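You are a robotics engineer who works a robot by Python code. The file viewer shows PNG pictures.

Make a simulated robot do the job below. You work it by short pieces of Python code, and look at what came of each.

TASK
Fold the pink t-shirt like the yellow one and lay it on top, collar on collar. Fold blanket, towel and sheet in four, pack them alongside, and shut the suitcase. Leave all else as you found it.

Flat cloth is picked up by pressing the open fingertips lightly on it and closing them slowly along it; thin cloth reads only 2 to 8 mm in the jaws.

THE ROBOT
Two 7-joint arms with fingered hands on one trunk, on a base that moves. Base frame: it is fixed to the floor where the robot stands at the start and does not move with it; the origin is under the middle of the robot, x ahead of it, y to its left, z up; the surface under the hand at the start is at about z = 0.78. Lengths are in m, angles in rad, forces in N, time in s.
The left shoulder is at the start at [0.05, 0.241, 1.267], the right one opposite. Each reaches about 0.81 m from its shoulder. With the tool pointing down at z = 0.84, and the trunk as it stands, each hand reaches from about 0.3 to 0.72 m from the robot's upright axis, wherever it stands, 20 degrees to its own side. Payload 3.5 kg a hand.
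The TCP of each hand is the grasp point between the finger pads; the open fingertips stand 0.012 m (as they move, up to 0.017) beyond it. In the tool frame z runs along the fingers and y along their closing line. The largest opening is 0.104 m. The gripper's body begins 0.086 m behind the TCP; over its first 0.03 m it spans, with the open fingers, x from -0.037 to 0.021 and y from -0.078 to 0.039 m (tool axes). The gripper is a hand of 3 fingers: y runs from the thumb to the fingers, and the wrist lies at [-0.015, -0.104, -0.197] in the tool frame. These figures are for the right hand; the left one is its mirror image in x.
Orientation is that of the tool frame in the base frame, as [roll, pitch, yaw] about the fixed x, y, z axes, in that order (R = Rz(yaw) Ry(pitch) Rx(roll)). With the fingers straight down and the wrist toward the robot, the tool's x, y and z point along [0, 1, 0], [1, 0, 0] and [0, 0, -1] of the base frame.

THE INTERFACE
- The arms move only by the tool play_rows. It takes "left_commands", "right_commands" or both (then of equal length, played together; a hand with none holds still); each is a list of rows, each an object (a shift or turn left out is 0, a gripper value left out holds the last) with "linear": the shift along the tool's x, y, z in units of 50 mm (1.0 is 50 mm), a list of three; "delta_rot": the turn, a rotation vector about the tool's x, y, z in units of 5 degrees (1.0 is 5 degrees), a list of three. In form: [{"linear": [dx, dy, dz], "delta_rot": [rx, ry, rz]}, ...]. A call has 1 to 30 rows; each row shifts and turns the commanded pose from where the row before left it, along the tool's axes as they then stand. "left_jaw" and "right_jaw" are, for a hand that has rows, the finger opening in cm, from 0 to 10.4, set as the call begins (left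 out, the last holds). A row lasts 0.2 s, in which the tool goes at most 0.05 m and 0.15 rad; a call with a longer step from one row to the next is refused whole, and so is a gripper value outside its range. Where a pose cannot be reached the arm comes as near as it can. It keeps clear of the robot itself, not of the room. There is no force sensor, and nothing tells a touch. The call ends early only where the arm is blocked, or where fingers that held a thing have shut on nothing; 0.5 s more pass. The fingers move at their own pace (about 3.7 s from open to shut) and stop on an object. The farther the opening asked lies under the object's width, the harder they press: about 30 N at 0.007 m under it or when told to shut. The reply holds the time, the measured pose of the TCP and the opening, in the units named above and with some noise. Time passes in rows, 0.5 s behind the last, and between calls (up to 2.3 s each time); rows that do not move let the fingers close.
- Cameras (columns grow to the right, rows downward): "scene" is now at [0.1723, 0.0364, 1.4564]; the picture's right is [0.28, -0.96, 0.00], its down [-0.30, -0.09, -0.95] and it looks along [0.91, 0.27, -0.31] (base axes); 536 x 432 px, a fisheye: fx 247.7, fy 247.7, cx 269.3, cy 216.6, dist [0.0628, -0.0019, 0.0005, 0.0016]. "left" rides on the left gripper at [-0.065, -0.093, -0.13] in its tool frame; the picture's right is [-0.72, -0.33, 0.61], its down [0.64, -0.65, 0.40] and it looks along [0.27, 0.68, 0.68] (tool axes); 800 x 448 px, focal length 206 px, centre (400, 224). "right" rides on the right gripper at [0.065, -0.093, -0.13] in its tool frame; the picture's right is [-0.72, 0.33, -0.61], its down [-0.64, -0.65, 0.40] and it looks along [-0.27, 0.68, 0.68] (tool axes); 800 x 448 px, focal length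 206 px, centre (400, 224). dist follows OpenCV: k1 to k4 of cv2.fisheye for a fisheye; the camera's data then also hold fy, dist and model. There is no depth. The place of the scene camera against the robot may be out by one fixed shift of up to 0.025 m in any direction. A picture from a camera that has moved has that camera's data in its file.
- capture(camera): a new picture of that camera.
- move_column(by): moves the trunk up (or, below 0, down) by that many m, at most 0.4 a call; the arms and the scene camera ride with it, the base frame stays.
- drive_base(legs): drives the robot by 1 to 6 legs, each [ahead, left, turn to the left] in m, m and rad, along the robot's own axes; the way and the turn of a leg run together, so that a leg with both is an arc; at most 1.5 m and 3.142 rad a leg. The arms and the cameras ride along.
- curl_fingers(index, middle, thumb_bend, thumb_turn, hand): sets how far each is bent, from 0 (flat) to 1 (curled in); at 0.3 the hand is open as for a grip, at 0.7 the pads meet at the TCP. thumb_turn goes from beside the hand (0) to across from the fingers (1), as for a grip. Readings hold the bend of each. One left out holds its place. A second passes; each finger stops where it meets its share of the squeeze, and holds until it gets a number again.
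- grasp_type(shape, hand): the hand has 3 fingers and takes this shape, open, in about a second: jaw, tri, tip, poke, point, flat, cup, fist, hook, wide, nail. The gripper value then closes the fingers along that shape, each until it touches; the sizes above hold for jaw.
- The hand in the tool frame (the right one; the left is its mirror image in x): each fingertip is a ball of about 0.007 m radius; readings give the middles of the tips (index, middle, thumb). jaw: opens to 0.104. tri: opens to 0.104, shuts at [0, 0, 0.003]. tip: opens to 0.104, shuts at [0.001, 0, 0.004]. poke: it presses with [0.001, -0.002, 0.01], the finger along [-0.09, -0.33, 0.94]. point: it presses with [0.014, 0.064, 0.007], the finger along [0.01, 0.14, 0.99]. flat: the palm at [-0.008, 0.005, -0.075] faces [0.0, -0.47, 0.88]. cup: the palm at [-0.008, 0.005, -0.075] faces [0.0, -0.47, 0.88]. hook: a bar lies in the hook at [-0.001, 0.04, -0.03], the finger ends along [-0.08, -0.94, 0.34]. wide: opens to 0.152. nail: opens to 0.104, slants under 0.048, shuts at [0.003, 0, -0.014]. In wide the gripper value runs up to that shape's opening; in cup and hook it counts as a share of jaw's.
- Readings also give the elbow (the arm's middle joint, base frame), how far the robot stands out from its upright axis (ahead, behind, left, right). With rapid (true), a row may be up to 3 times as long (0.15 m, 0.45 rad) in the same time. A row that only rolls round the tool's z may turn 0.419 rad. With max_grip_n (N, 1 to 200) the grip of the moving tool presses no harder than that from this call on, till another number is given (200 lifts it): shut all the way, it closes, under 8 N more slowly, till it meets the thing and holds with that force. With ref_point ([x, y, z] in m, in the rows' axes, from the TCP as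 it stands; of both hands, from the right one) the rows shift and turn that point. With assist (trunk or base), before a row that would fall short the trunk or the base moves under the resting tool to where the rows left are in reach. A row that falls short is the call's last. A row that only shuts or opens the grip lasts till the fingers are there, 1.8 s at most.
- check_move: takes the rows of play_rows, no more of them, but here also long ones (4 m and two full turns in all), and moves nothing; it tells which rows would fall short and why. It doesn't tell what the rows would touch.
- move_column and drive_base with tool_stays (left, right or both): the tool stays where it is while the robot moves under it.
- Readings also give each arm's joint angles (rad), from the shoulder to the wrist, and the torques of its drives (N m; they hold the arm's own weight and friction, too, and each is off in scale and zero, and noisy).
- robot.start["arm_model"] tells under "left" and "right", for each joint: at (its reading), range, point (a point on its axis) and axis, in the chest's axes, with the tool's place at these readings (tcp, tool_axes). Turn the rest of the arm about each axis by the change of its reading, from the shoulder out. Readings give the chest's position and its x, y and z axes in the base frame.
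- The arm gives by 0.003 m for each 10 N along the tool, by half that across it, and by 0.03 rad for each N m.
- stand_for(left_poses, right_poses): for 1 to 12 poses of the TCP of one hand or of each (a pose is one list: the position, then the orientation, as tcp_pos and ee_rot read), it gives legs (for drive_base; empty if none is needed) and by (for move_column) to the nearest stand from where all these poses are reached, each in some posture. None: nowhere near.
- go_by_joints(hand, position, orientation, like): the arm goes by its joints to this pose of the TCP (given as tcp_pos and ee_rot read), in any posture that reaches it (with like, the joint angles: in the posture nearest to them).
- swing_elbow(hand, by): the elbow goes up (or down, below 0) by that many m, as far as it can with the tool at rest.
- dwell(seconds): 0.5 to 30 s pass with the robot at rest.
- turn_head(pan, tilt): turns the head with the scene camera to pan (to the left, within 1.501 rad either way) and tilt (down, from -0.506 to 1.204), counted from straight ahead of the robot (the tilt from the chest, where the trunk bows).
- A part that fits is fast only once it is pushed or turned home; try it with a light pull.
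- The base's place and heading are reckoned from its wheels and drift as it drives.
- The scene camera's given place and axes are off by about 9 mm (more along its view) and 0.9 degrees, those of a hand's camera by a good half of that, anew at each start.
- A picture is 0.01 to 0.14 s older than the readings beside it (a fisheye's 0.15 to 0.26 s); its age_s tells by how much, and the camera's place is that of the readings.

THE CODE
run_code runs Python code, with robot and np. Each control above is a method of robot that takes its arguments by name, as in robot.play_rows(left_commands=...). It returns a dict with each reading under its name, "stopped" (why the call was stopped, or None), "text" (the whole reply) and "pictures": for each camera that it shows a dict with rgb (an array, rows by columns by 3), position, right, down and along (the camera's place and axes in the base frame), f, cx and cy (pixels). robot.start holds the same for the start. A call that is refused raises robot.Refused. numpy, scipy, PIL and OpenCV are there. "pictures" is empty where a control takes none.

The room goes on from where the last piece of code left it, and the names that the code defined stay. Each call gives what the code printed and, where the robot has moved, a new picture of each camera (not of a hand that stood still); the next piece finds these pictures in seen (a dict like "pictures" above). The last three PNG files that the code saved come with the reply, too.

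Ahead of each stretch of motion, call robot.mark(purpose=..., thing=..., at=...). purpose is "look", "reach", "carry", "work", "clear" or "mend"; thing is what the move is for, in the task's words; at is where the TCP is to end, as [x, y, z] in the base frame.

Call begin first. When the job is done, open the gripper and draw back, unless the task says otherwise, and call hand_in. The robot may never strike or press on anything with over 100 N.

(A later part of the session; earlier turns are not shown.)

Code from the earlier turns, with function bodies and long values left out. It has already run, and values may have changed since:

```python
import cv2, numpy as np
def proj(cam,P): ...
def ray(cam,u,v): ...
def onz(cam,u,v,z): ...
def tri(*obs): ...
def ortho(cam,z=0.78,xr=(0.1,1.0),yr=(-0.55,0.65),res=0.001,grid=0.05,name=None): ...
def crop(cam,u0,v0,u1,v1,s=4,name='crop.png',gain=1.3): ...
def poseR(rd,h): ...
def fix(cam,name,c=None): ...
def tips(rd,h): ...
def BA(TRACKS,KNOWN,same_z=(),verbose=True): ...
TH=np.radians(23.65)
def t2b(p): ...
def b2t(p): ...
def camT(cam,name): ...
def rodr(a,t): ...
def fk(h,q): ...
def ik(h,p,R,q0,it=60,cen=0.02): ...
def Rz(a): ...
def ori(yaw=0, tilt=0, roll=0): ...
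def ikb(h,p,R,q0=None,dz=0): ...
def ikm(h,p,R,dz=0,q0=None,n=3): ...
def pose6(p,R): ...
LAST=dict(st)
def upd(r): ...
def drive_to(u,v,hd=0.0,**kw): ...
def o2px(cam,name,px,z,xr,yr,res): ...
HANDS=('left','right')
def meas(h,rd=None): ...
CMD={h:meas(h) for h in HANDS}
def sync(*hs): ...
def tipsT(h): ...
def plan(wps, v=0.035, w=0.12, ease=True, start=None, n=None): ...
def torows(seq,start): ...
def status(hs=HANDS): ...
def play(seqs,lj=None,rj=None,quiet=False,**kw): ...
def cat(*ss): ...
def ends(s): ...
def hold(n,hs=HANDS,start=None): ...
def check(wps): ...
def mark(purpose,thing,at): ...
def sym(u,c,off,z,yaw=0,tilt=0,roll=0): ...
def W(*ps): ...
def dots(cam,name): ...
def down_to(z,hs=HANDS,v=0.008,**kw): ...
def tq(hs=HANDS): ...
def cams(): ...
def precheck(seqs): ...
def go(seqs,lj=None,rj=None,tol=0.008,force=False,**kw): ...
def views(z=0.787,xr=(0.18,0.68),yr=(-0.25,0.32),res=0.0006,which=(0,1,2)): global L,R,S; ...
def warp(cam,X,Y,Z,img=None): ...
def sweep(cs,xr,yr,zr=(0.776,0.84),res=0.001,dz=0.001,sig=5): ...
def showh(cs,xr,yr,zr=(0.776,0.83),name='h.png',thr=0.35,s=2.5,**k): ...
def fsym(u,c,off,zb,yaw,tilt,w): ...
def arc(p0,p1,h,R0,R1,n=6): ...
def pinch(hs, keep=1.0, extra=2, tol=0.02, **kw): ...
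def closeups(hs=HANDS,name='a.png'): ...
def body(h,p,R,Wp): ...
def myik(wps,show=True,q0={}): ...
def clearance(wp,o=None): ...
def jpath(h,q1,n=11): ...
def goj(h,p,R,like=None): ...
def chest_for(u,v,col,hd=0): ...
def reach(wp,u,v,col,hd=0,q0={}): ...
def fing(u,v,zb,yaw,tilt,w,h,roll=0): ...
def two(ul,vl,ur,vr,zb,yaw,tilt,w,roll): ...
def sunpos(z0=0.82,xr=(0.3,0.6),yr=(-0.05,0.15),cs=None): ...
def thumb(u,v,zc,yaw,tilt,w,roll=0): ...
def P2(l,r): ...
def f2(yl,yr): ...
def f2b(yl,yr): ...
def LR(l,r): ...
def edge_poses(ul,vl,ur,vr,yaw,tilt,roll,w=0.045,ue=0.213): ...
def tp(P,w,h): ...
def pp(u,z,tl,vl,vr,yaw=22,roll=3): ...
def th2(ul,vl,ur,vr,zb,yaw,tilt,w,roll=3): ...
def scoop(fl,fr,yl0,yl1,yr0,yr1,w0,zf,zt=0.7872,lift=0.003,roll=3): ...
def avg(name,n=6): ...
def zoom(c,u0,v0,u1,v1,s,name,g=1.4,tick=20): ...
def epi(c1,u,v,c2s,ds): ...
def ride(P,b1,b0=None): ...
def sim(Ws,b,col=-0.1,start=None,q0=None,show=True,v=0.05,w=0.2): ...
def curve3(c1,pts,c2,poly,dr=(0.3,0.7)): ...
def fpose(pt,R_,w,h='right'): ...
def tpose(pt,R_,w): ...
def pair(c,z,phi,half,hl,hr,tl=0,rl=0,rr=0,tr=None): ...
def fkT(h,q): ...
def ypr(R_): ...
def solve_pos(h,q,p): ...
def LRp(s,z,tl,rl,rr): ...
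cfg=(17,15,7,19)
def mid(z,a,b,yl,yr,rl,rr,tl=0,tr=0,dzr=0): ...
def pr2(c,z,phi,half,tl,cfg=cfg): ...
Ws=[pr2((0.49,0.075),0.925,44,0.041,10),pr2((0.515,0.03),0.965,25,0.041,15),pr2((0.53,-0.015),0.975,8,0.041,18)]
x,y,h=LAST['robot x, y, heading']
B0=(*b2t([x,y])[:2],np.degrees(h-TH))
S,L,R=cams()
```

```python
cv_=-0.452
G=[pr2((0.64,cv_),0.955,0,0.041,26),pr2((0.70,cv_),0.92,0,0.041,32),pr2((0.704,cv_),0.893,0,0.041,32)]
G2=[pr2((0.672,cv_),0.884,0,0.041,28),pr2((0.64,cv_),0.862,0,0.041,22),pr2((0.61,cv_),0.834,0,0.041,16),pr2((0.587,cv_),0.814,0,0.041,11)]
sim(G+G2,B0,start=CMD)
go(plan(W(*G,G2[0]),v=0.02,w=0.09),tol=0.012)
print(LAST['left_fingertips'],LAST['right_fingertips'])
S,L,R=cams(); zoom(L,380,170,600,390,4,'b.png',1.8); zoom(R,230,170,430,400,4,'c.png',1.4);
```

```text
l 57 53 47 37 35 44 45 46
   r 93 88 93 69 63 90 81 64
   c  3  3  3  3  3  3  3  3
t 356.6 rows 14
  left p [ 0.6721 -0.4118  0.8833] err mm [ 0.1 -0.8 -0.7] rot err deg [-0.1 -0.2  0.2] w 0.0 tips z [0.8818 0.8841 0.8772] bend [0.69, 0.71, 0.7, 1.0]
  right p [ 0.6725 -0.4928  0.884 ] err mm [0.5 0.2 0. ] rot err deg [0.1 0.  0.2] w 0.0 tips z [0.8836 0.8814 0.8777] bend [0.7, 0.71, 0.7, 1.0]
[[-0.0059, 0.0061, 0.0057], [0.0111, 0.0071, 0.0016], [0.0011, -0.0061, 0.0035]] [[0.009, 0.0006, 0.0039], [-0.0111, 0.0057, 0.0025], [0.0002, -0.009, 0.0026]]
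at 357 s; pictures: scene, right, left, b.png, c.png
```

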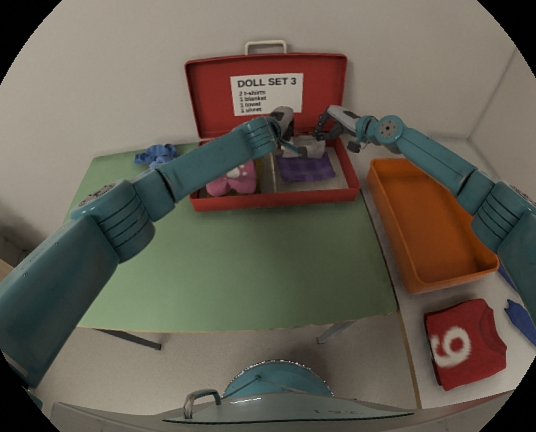

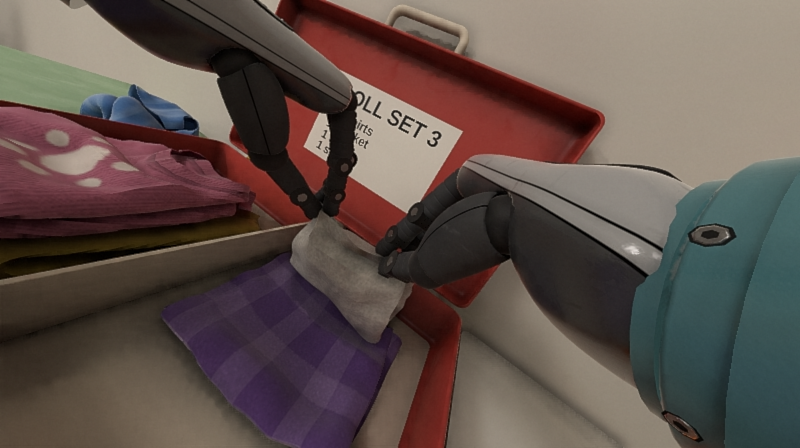

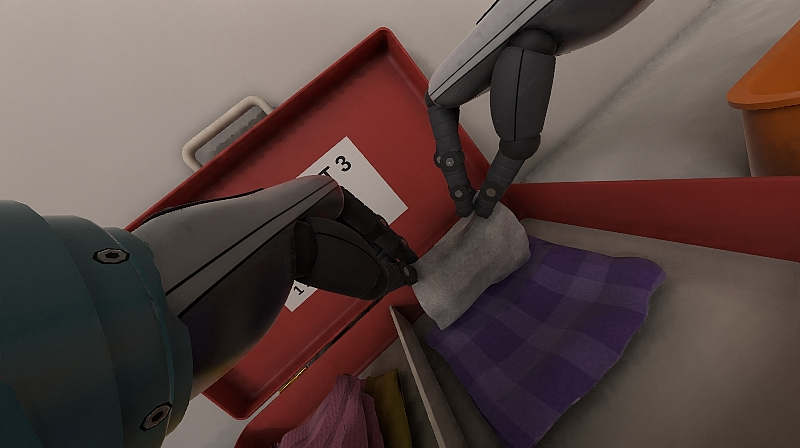

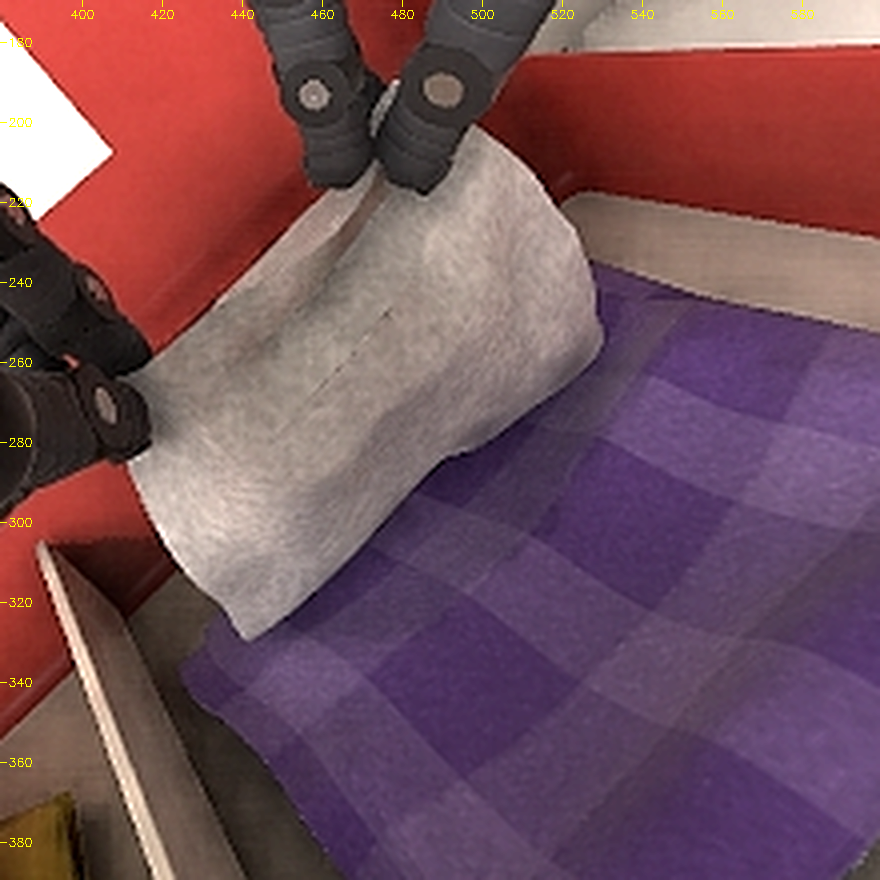

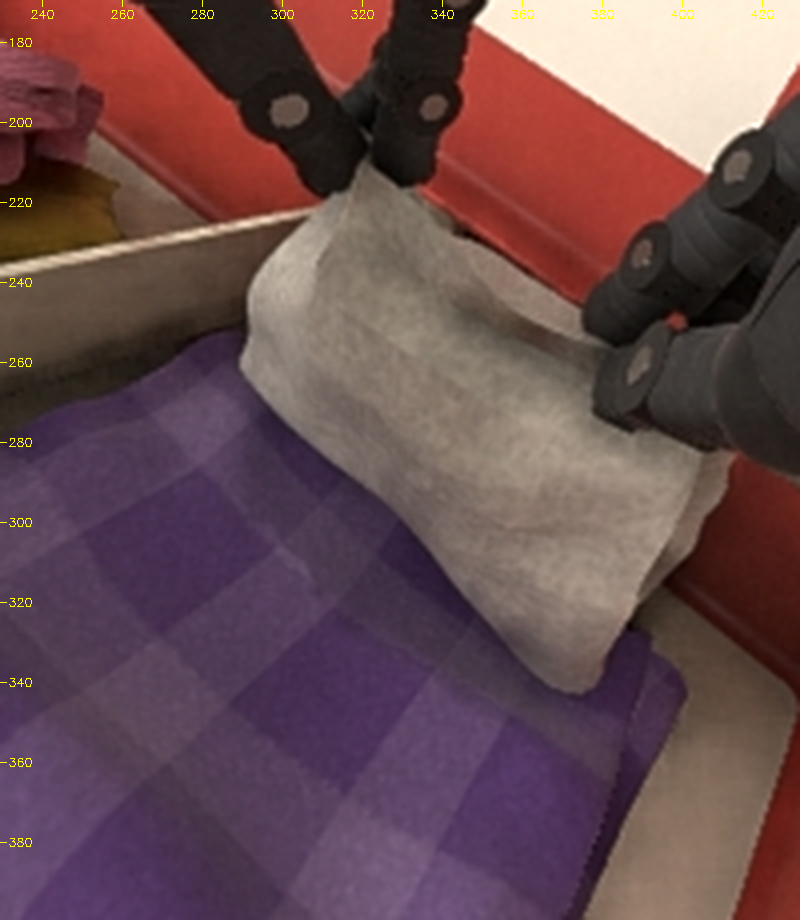

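```python
go(plan(W(*G2[1:]),v=0.018,w=0.09),tol=0.012)
print(LAST['left_fingertips'],LAST['right_fingertips'])
views(z=0.805,xr=(0.5,0.8),yr=(-0.62,-0.3),res=0.0005,which=(1,2))
for h in HANDS: print(h,tipsT(h).round(4))
```

```text
t 358.9 rows 9
  left p [ 0.5869 -0.4117  0.8139] err mm [-0.1 -0.7 -0.1] rot err deg [-0.1  0.   0.1] w 0.0 tips z [0.8102 0.8123 0.8092] bend [0.68, 0.71, 0.7, 1.0]
  right p [ 0.587  -0.4926  0.8144] err mm [-0.   0.4  0.4] rot err deg [ 0.3 -0.4 -0.1] w 0.0 tips z [0.8142 0.8096 0.8103] bend [0.7, 0.7, 0.7, 1.0]
[[-0.0059, 0.0061, 0.0057], [0.0111, 0.0071, 0.0016], [0.0011, -0.0061, 0.0035]] [[0.0095, 0.0006, 0.0036], [-0.0111, 0.0057, 0.0025], [0.0002, -0.009, 0.0026]]
left [[ 0.5917 -0.42    0.8102]
 [ 0.5973 -0.4036  0.8123]
 [ 0.582  -0.4096  0.8092]]
right [[ 0.585  -0.4827  0.8142]
 [ 0.596  -0.5002  0.8096]
 [ 0.5786 -0.4938  0.8103]]
at 359 s; pictures: scene, right, left, b.png, c.png
```

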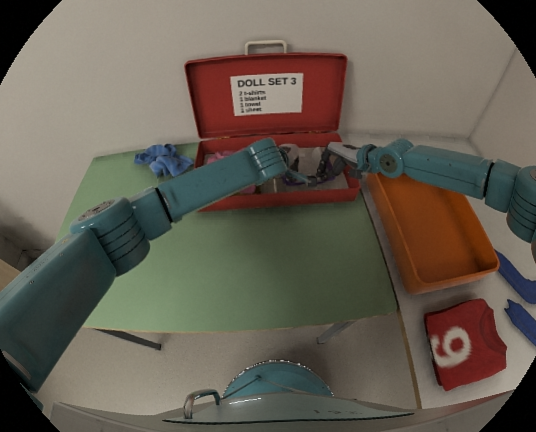

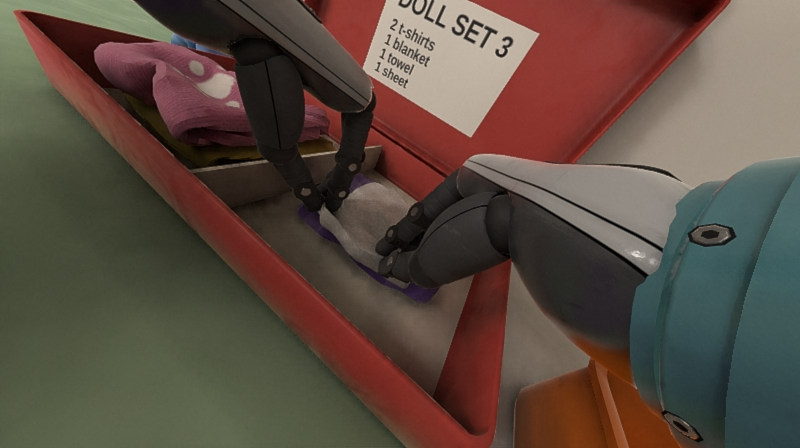

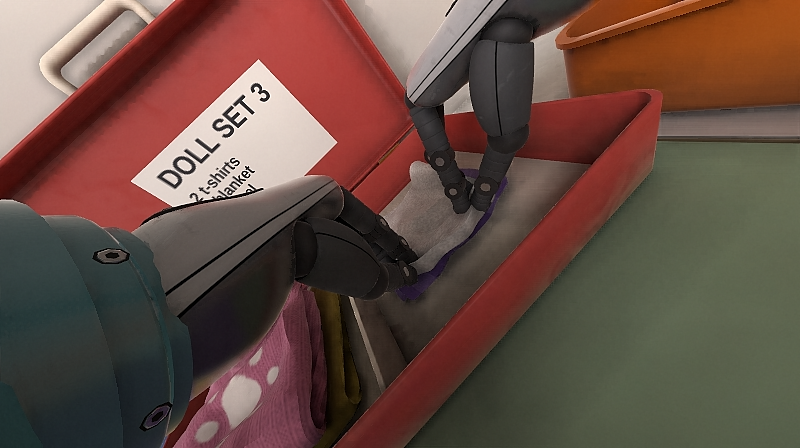

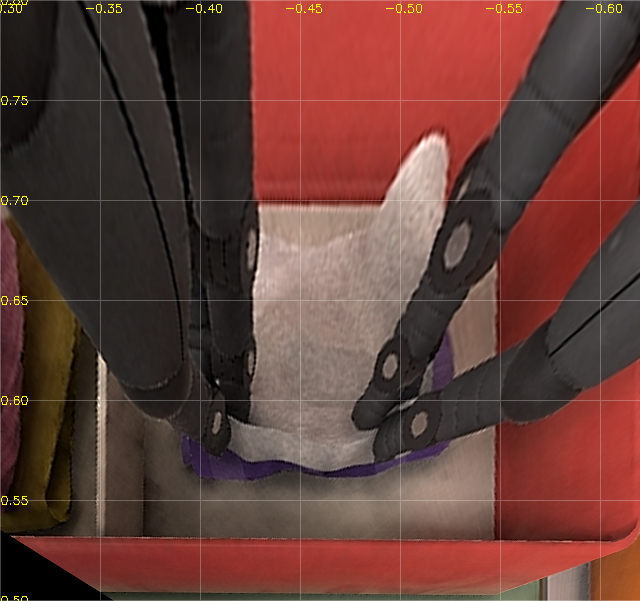

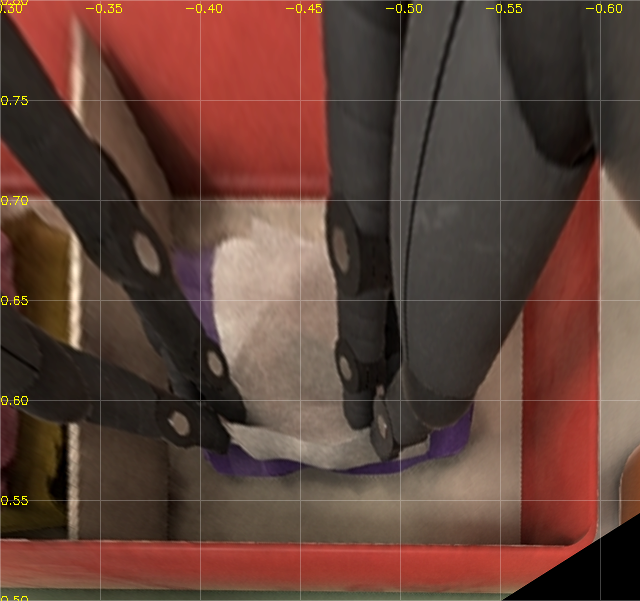

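```python
fl=tipsT('left')[:2].mean(0); fr=tipsT('right')[:2].mean(0)
seq={h:[] for h in HANDS}
for i in range(1,8):
    w=min(0.028,0.0056*i); g=max(0,(i-2)/5); k=min(1,i/4)
    seq['left'].append(fing(fl[0]-0.013*g,fl[1]+0.002*k,fl[2]-0.007-0.002*k,-17,11-10*k,w,'left',-7))
    seq['right'].append(fing(fr[0]-0.011*g,fr[1]-0.002*k,fr[2]-0.007-0.002*k,15,11-10*k,w,'right',19))
e=ends(seq); up=LR((e['left'][0]+[0,0.004,0.06],ori(-17,4,-7)),(e['right'][0]+[0,-0.002,0.06],ori(15,4,16)))
up2=LR(([0.50,-0.27,0.95],ori(-15,10,0)),([0.48,-0.48,0.95],ori(15,10,0)))
mark('clear','towel',up2['left'][0])
go(cat(seq,plan(W(up,up2),start=e,v=0.035)),lj=2.8,rj=2.8,tol=0.012)
S,L,R=avg('scene',3),avg('left',4),avg('right',4)
ortho(L,z=0.805,xr=(0.5,0.8),yr=(-0.62,-0.3),res=0.0005,name='a.png'); zoom(L,420,100,600,260,5,'b.png',1.8); zoom(R,290,170,440,310,6,'c.png',1.5);
```

```text
t 363.0 rows 16
  left p [ 0.5002 -0.2706  0.9496] err mm [ 0.2 -0.6 -0.4] rot err deg [0.  0.1 0.1] w 0.0284 tips z [0.9497 0.9505 0.9426] bend [0.59, 0.59, 0.59, 1.0]
  right p [ 0.4801 -0.4799  0.9498] err mm [ 0.1  0.1 -0.2] rot err deg [ 0.1 -0.3 -0.1] w 0.0284 tips z [0.9494 0.9492 0.9425] bend [0.6, 0.59, 0.59, 1.0]
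at 363 s; pictures: scene, right, left, a.png, b.png, c.png
```

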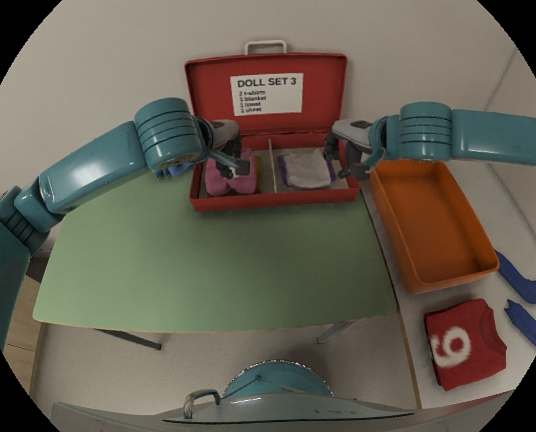

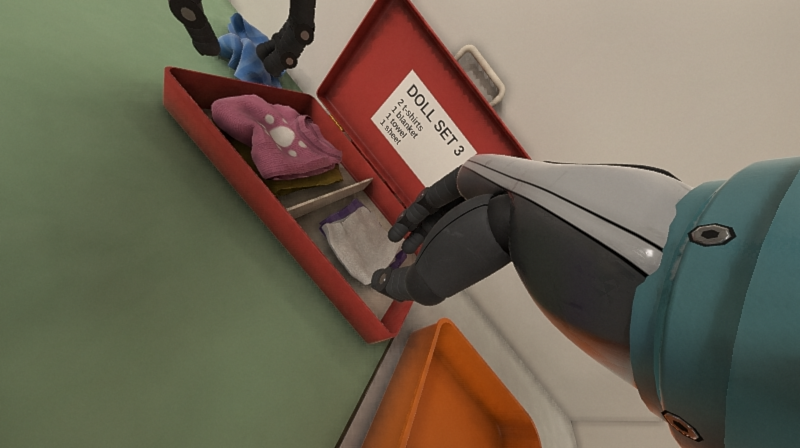

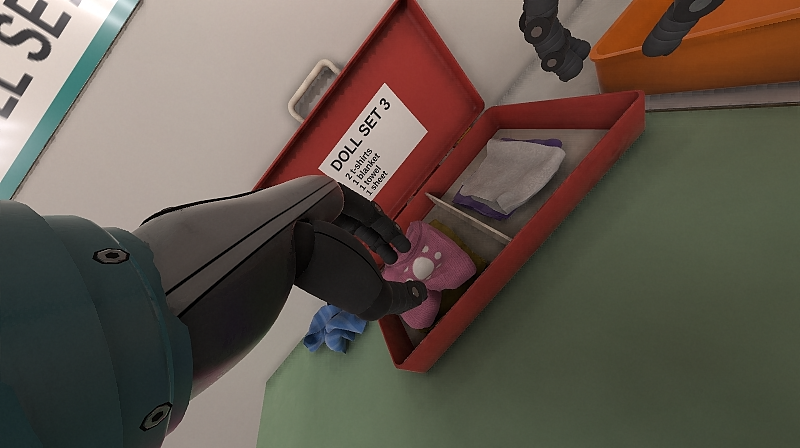

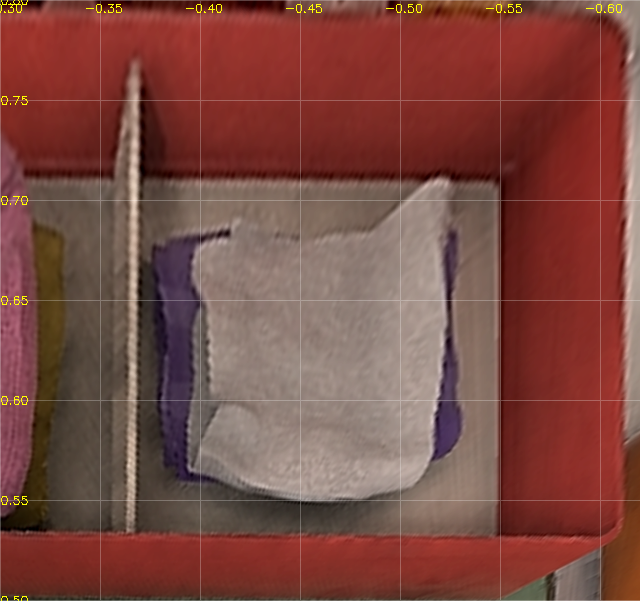

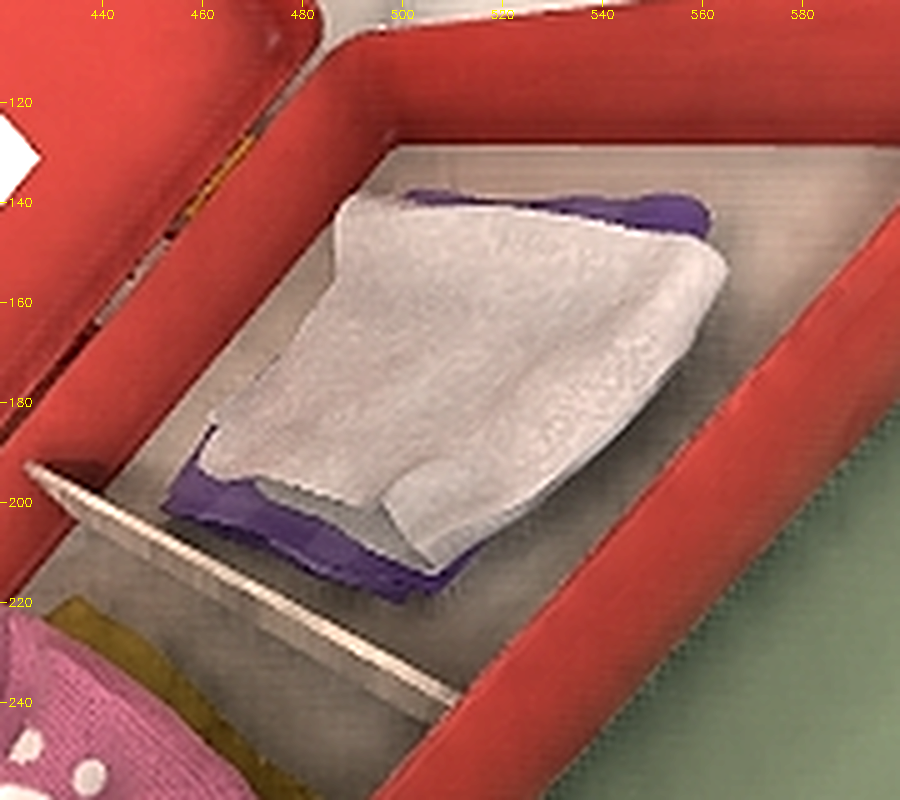

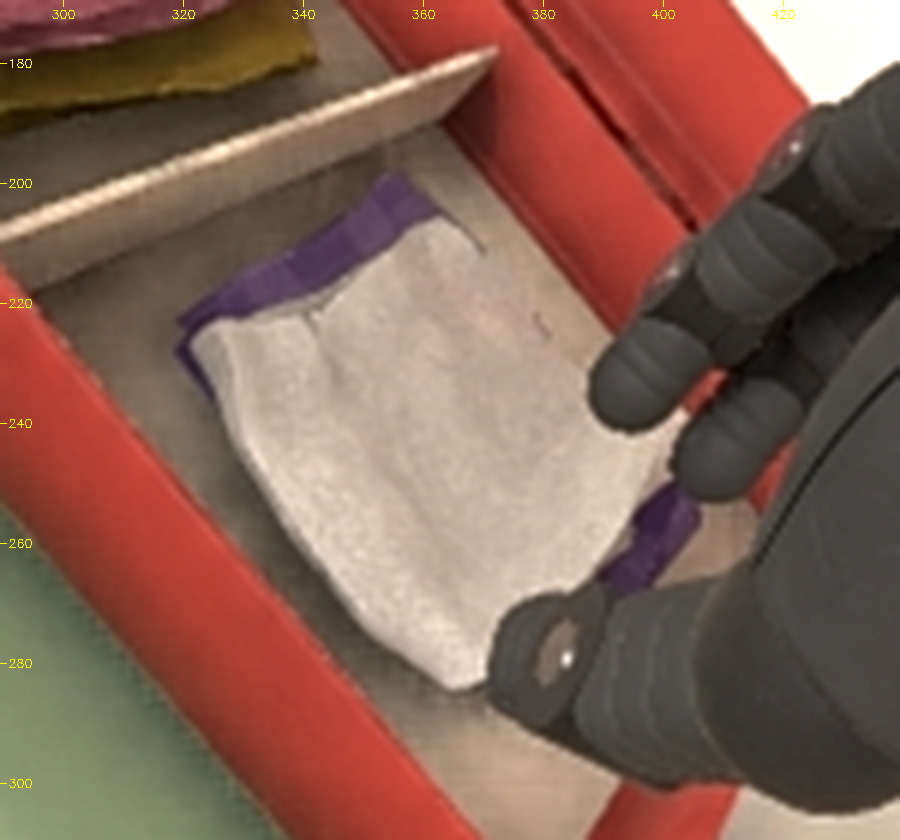

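```python
mark('reach','sheet',[0.69,-0.05,0.85])
drive_to(-0.02,0.0,0); sync(); status()
x,y,h=LAST['robot x, y, heading']; B0=(*b2t([x,y])[:2],np.degrees(h-TH))
S,L,R=avg('scene',8),avg('left',8),avg('right',8)
c0=np.array([0.725,-0.01,0.80])
u,v=proj(L,c0).astype(int); zoom(L,u-65,v-55,u+65,v+55,8,'a.png',2.0,10)
u,v=proj(R,c0).astype(int); zoom(R,u-60,v-65,u+60,v+65,7,'b.png',1.6,10)
u,v=proj(S,c0).astype(int); zoom(S,u-50,v-30,u+50,v+30,10,'c.png',1.6,10);
```

```text
base [-0.0182 -0.0031] -0.04
  left p [0.53   0.089  0.9498] err mm [0. 0. 0.] rot err deg [0. 0. 0.] w 0.0284 tips z [0.9499 0.9507 0.9428] bend [0.59, 0.59, 0.59, 1.0]
  right p [ 0.5272 -0.1207  0.9496] err mm [0. 0. 0.] rot err deg [0. 0. 0.] w 0.0284 tips z [0.9492 0.949  0.9423] bend [0.6, 0.59, 0.59, 1.0]
at 366 s; pictures: scene, right, left, a.png, b.png, c.png
```

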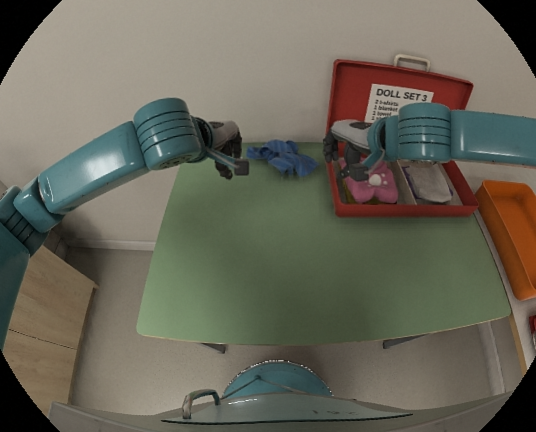

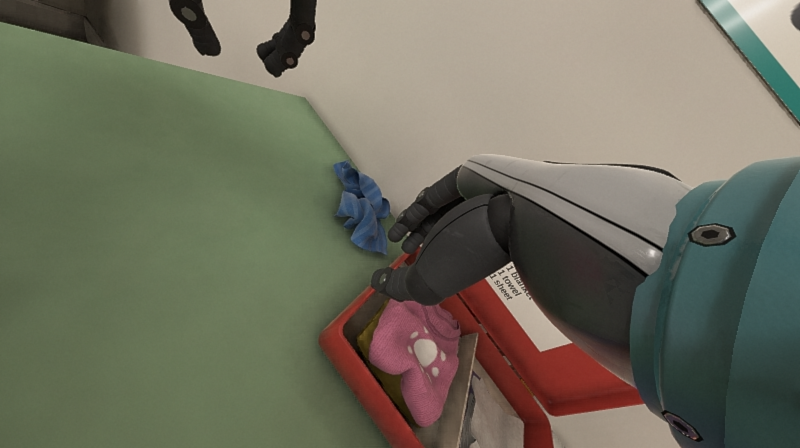

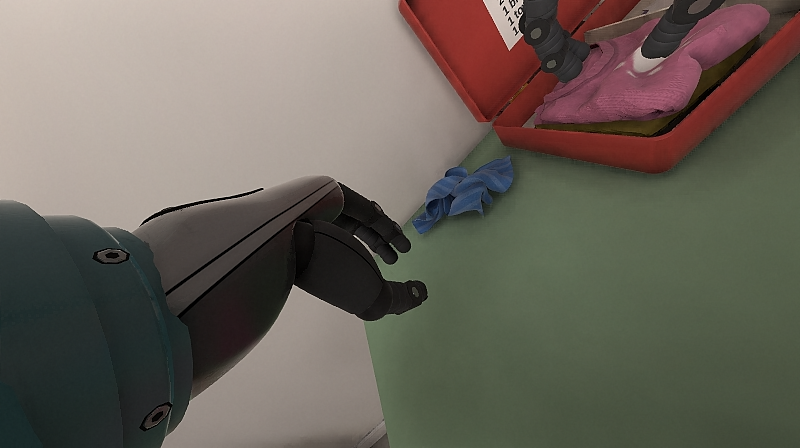

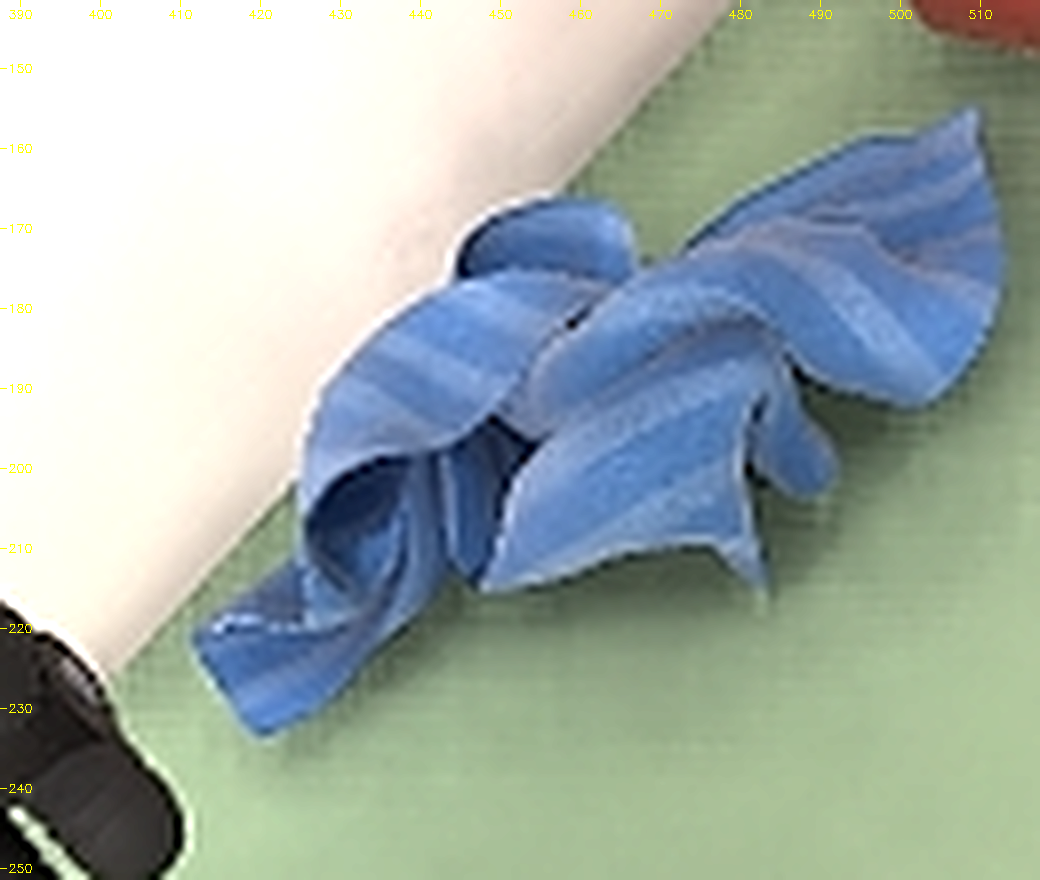

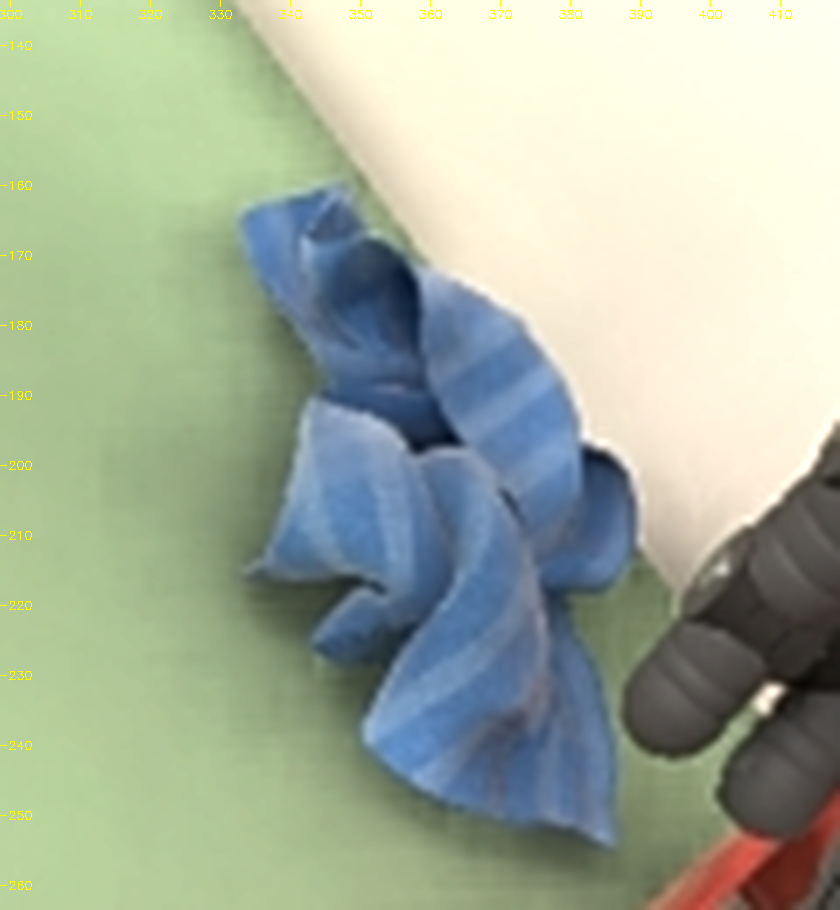

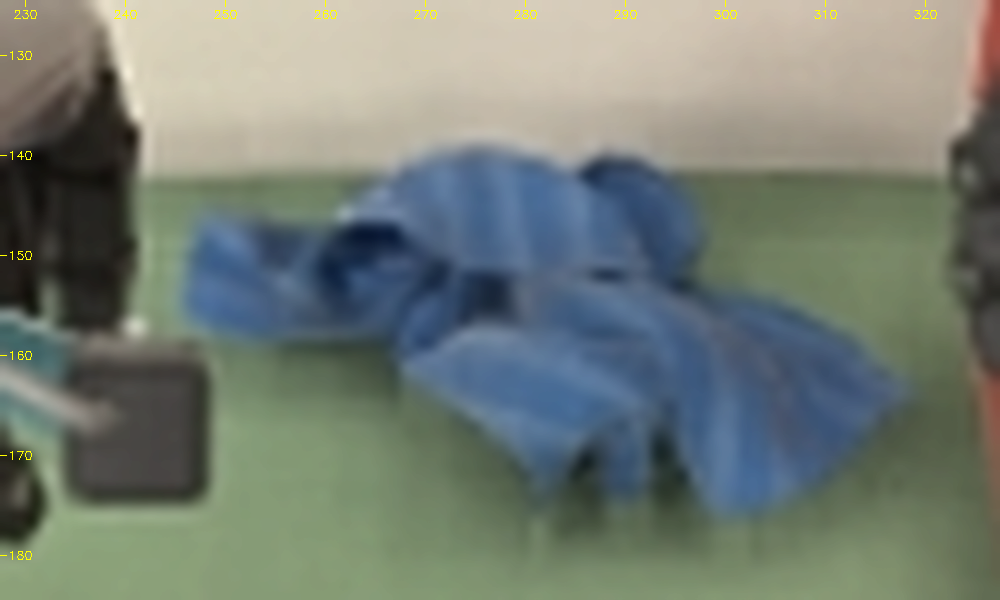

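```python
for k,a in {'near':((483,216),(333.5,215.5),(281,176)),'right':((509,155),(386,254),(318.5,164)),'arch':((481,191.5),(353,217.5),(287,167.5)),'wave':((490,203.5),(343.5,226),(290,174.5)),'lobe':((501.5,192),(350.5,239),(299.5,176)),'leftfold':((448,215),(343,190.5),(267.5,161.5)),'farleft':((420,233.5),(333,164.5),(246,156)),'farleft2':((412,221),(347,160),(247.5,146))}.items():
    print(k,tri((L,*a[0]),(R,*a[1])),tri((L,*a[0]),(R,*a[1]),(S,*a[2]))[0].round(3))
showh([L,R,S],(0.62,0.80),(-0.14,0.11),(0.776,0.85),name='a.png',s=4,sig=4)
ortho(S,z=0.837,xr=(0.48,0.8),yr=(-0.25,0.0),res=0.0005,name='b.png',grid=0.02);
```

```text
near (array([ 0.66006689, -0.01542654,  0.77910517]), [0.002, 0.002]) [ 0.66  -0.015  0.779]
right (array([ 0.70223074, -0.13006196,  0.79037077]), [0.0005, 0.0005]) [ 0.7   -0.128  0.792]
arch (array([ 0.66957949, -0.0414027 ,  0.80914175]), [0.001, 0.001]) [ 0.67  -0.038  0.807]
wave (array([ 0.66798963, -0.04043457,  0.77737245]), [0.0005, 0.0005]) [ 0.668 -0.041  0.778]
lobe (array([ 0.66635043, -0.06753034,  0.77586236]), [0.0012, 0.0012]) [ 0.666 -0.068  0.775]
leftfold (array([0.71150095, 0.02142593, 0.79132951]), [0.0001, 0.0001]) [0.713 0.022 0.79 ]
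farleft (array([0.74194979, 0.08735834, 0.78647134]), [0.0003, 0.0003]) [0.745 0.089 0.784]
farleft2 (array([0.76329203, 0.07955643, 0.8080589 ]), [0.0001, 0.0001]) [0.769 0.083 0.804]
at 366 s; pictures: a.png, b.png
```

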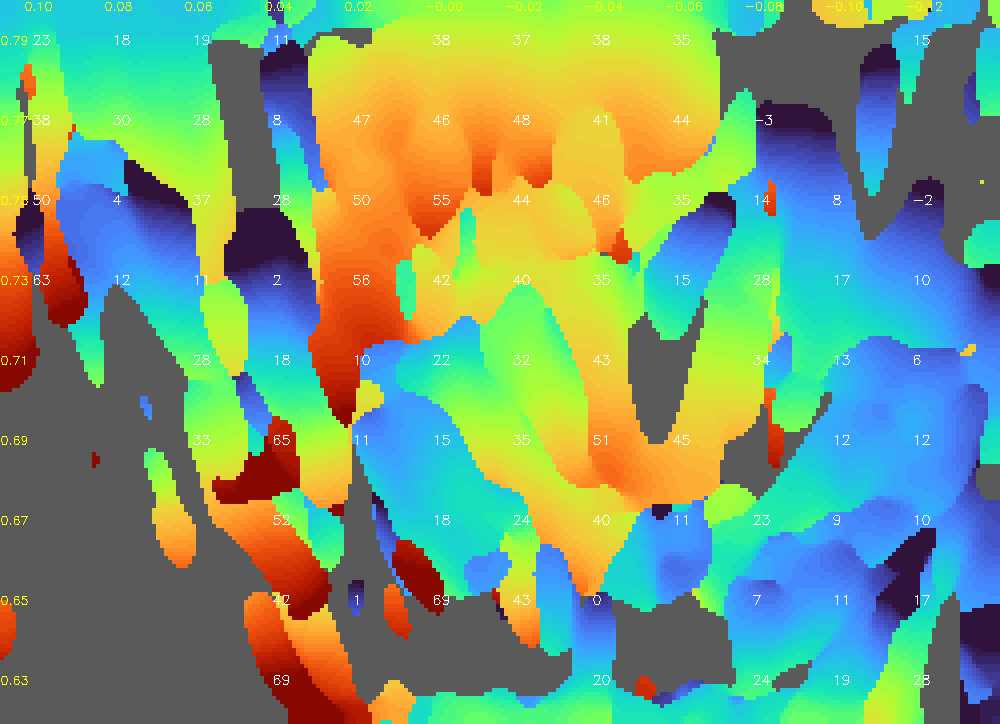

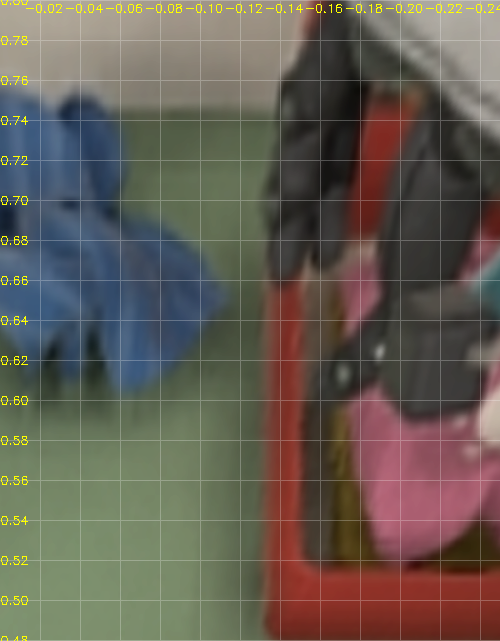

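```python
T1=LR(([0.625,0.03,0.865],ori(-22,12,-5)),([0.655,-0.108,0.875],ori(15,12,-5)))
sim([T1],B0,start=CMD)
go(plan(W(T1),v=0.03),lj=4,rj=4)
S,L,R=avg('scene',4),avg('left',8),avg('right',8)
u,v=proj(L,c0).astype(int); zoom(L,u-80,v-110,u+100,v+70,5,'a.png',2.0,20)
u,v=proj(R,c0).astype(int); zoom(R,u-80,v-70,u+100,v+130,5,'b.png',1.6,20);
```

```text
l 62 76 86 79
   r 60 62 62 61
   c  8  7  6  5
t 368.0 rows 8
  left p [0.625  0.0305 0.865 ] err mm [0.  0.5 0. ] rot err deg [-0.  -0.2 -0.1] w 0.0392 tips z [0.8679 0.8657 0.856 ] bend [0.55, 0.54, 0.55, 1.0]
  right p [ 0.6548 -0.1079  0.8749] err mm [-0.2  0.1 -0.1] rot err deg [ 0.1  0.1 -0. ] w 0.0392 tips z [0.8763 0.8774 0.8661] bend [0.55, 0.55, 0.55, 1.0]
at 368 s; pictures: scene, right, left, a.png, b.png
```

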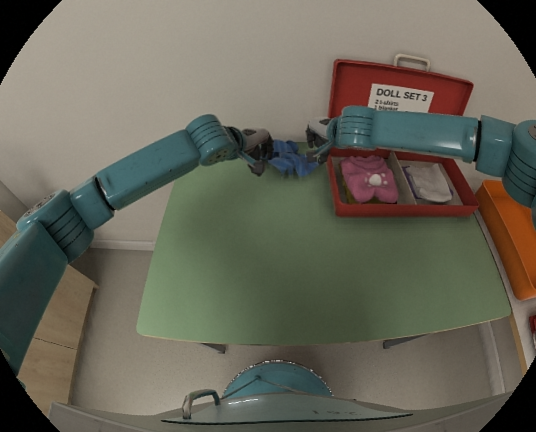

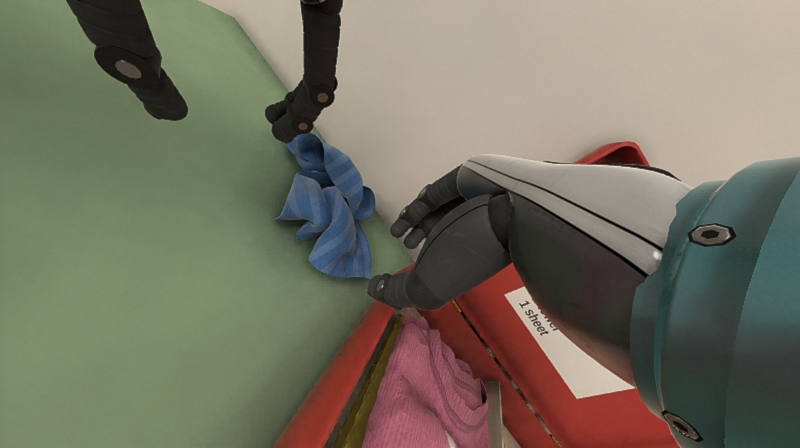

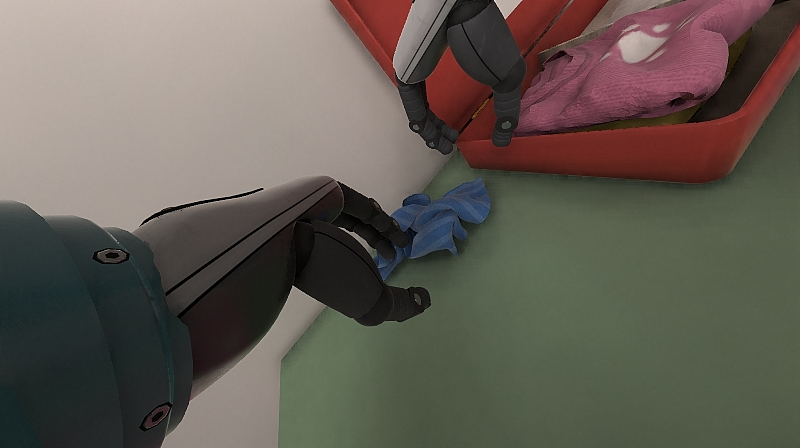

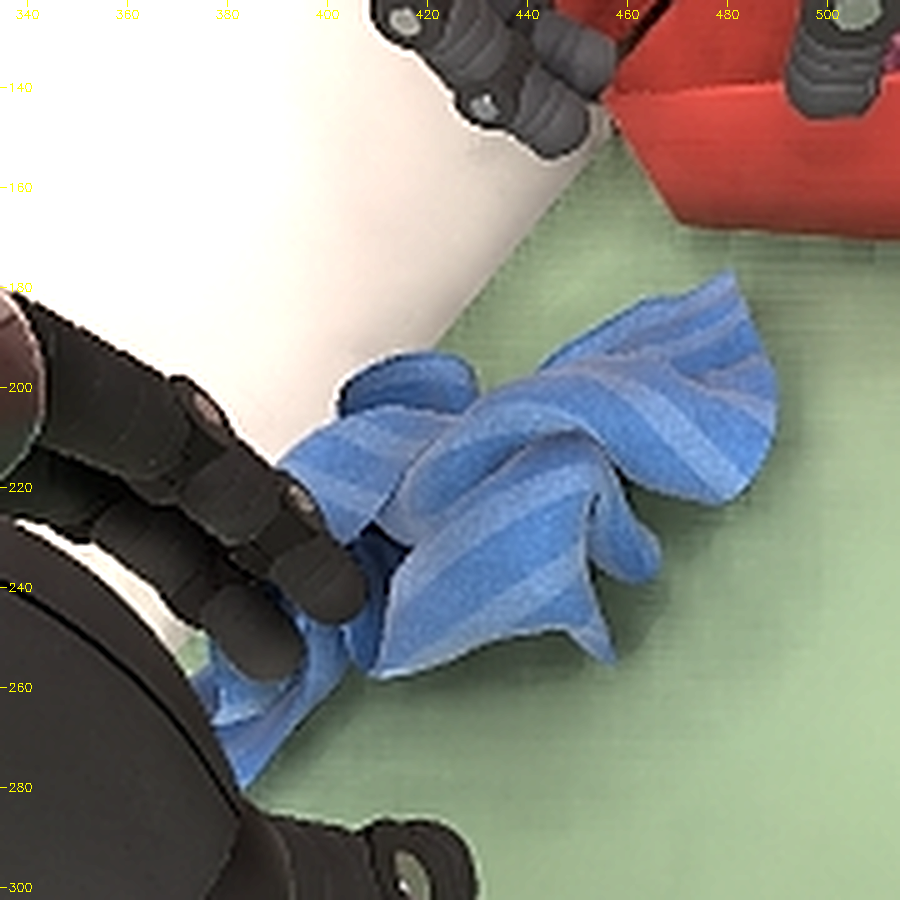

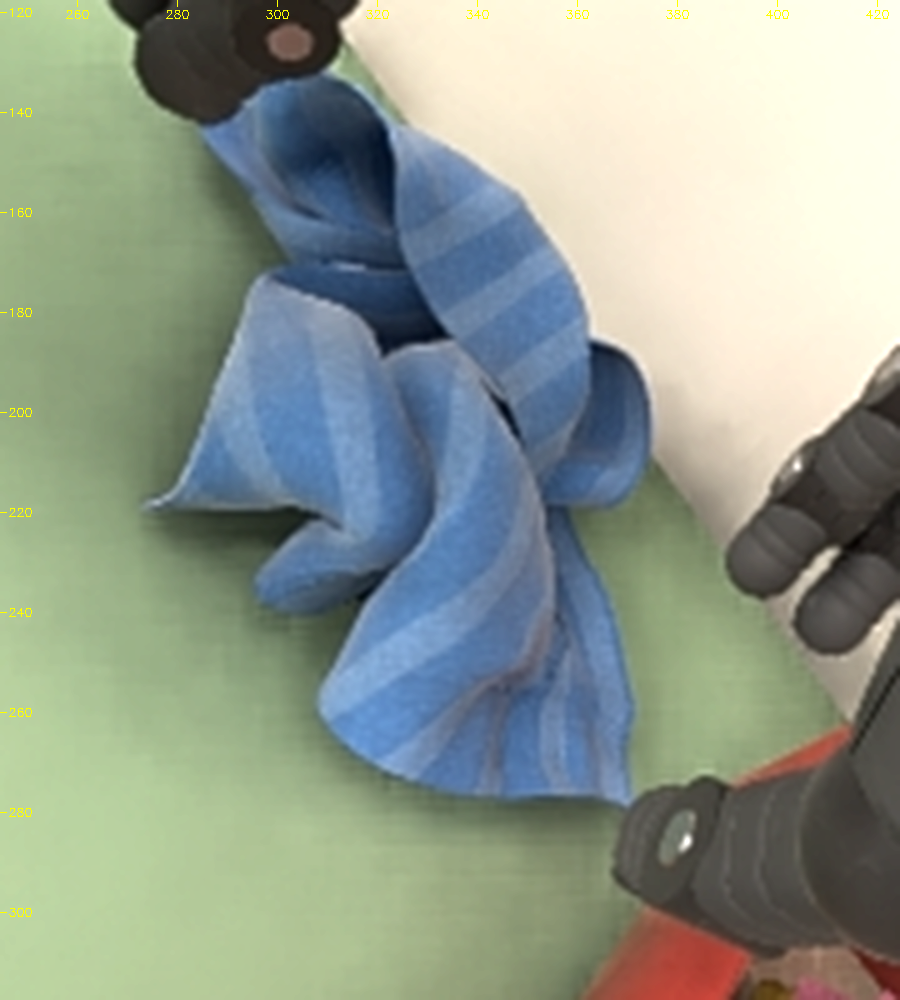

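```python
print('N',tri((L,457,254),(R,274,219)),'T',tri((L,481,176.5),(R,370.5,278)))
print('N left edge'); curve3(L,[(452,251),(448,248.5),(440,249),(430,251.5),(420,256)],R,[(274,219),(280,215),(285,205),(290,192),(294,178),(297,172)],dr=(0.15,0.4))
print('N hem'); curve3(L,[(455,247),(452.5,240),(451,232),(452,225)],R,[(274,219),(285,219),(298,219),(306,220),(313,222)],dr=(0.15,0.4))
print('T hem'); curve3(L,[(484,185),(487.5,193),(490,202),(488,212),(483,220)],R,[(370.5,278),(358,277),(342,277),(328,274),(316,268),(309,260)],dr=(0.15,0.4))
print('T side'); curve3(L,[(473,181),(465,182),(455,187),(445,194)],R,[(370.5,278),(370,268),(371,258),(368,245),(364,233),(358,220)],dr=(0.15,0.4))
print('wall',onz(L,470,167,0.78).round(3),onz(L,560,171,0.78).round(3))
showh([L,R],(0.64,0.76),(-0.15,0.03),(0.776,0.83),name='a.png',s=5.5,sig=3);
```

```text
N (array([ 0.65640291, -0.01673593,  0.78352006]), [0.0004, 0.0004]) T (array([ 0.70173204, -0.13064375,  0.79012165]), [0.0001, 0.0001])
N left edge
(452, 251) [ 0.662 -0.016  0.788] 0.1 [280. 214.]
(448, 248.5) [ 0.662 -0.014  0.796] 0.1 [283. 209.]
(440, 249) [ 0.67  -0.009  0.798] 0.1 [287. 201.]
(430, 251.5) [0.682 0.    0.796] 0.2 [290. 191.]
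(420, 256) [0.698 0.012 0.79 ] 0.1 [293. 183.]
N hem
(455, 247) [ 0.662 -0.022  0.788] 0.1 [285. 219.]
(452.5, 240) [ 0.668 -0.027  0.792] 0.0 [295. 219.]
(451, 232) [ 0.673 -0.034  0.798] 0.1 [305. 220.]
(452, 225) [ 0.67  -0.04   0.806] 0.1 [311. 221.]
T hem
(484, 185) [ 0.688 -0.118  0.789] 0.2 [357. 277.]
(487.5, 193) [ 0.676 -0.108  0.786] 0.1 [345. 277.]
(490, 202) [ 0.661 -0.094  0.789] 0.1 [329. 274.]
(488, 212) [ 0.652 -0.078  0.791] 0.0 [315. 267.]
(483, 220) [ 0.702 -0.096  0.73 ] 0.0 [326. 273.]
T side
(473, 181) [ 0.715 -0.125  0.785] 0.1 [370. 270.]
(465, 182) [ 0.718 -0.115  0.793] 0.1 [371. 260.]
(455, 187) [ 0.726 -0.102  0.795] 0.1 [369. 248.]
(445, 194) [ 0.738 -0.088  0.793] 0.1 [365. 237.]
wall [ 0.748 -0.157  0.78 ] [ 0.617 -0.157  0.78 ]
at 368 s; pictures: a.png
```

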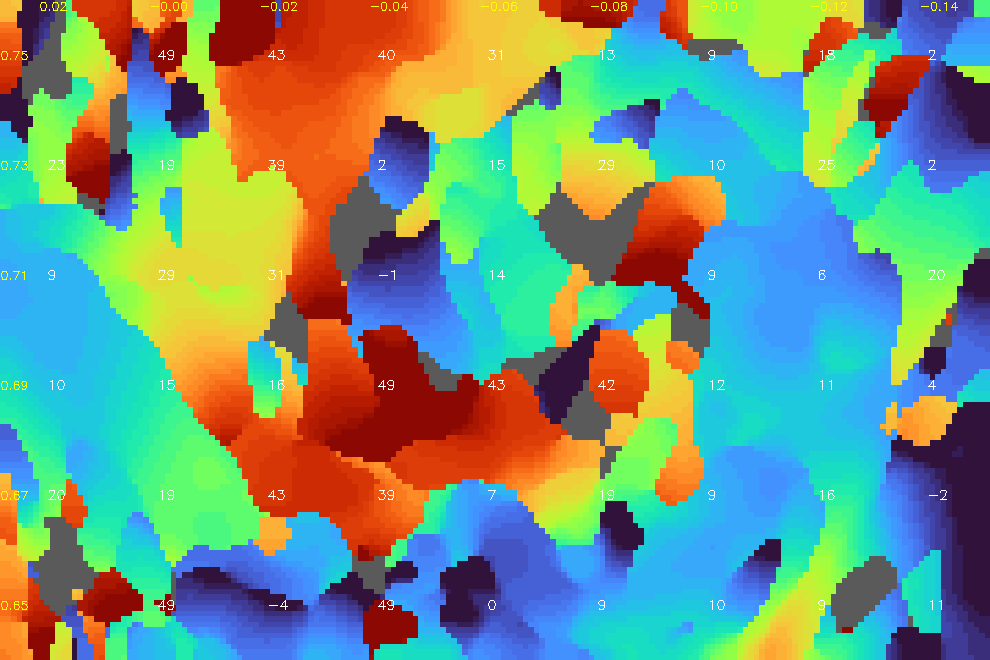

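```python
w=0.039
Lh=thumb(0.638,0.007,0.815,-30,30,w,-6); La=thumb(0.646,0.002,0.7882,-30,34,w,-6); Lb=thumb(0.678,-0.0165,0.7882,-30,34,w,-6)
Rh=fing(0.708,-0.106,0.83,22,5,w,'right',-8); Ra=fing(0.712,-0.106,0.80,22,2,w,'right',-8); Rb=fing(0.713,-0.106,0.7815,22,1.5,w,'right',-8)
Ws=[LR(Lh,Rh),LR(La,Ra),LR(Lb,Rb)]
print(tp(Lb,w,'left'),tp(Rb,w,'right'),Rb[0])
sim(Ws,B0,start=CMD); print(precheck(plan(W(*Ws),v=0.02)))
for b in ((0.0,-0.02,0),(0.01,-0.02,0),(0.0,0.0,5),(0.01,0.0,4)): reach(W(*Ws),b[0],b[1],-0.1,b[2])
```

```text
[array([ 0.7141, -0.0443,  0.8188]), array([ 0.7236, -0.0303,  0.8169]), array([ 0.6784, -0.0167,  0.7885])] [array([ 0.7096, -0.0976,  0.7879]), array([ 0.7159, -0.1133,  0.7898]), array([ 0.6618, -0.1233,  0.7879])] [ 0.68701539 -0.11266392  0.79154664]
   l 75 71 63 47
   r 59 56 55 54
   c  6  5  5  2
(True, 'every row is in reach\nleft fingertips at the last pose, as now bent (base frame): [[0.672, 0.245, 0.819], [0.675, 0.262, 0.818], [0.628, 0.256, 0.789]]\nright fingertips at the last pose, as now bent (base frame): [[0.69, 0.195, 0.788], [0.702, 0.184, 0.79], [0.656, 0.152, 0.788]]')
base 0.0 -0.02 -0.1 0 l 78 71 59 | r 55 54 54
base 0.01 -0.02 -0.1 0 l 81 74 62 | r 55 54 53
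base 0.0 0.0 -0.1 5 l 59 52 34 | r 54 52 51
base 0.01 0.0 -0.1 4 l 64 58 43 | r 54 52 51
at 368 s; pictures: scene
```

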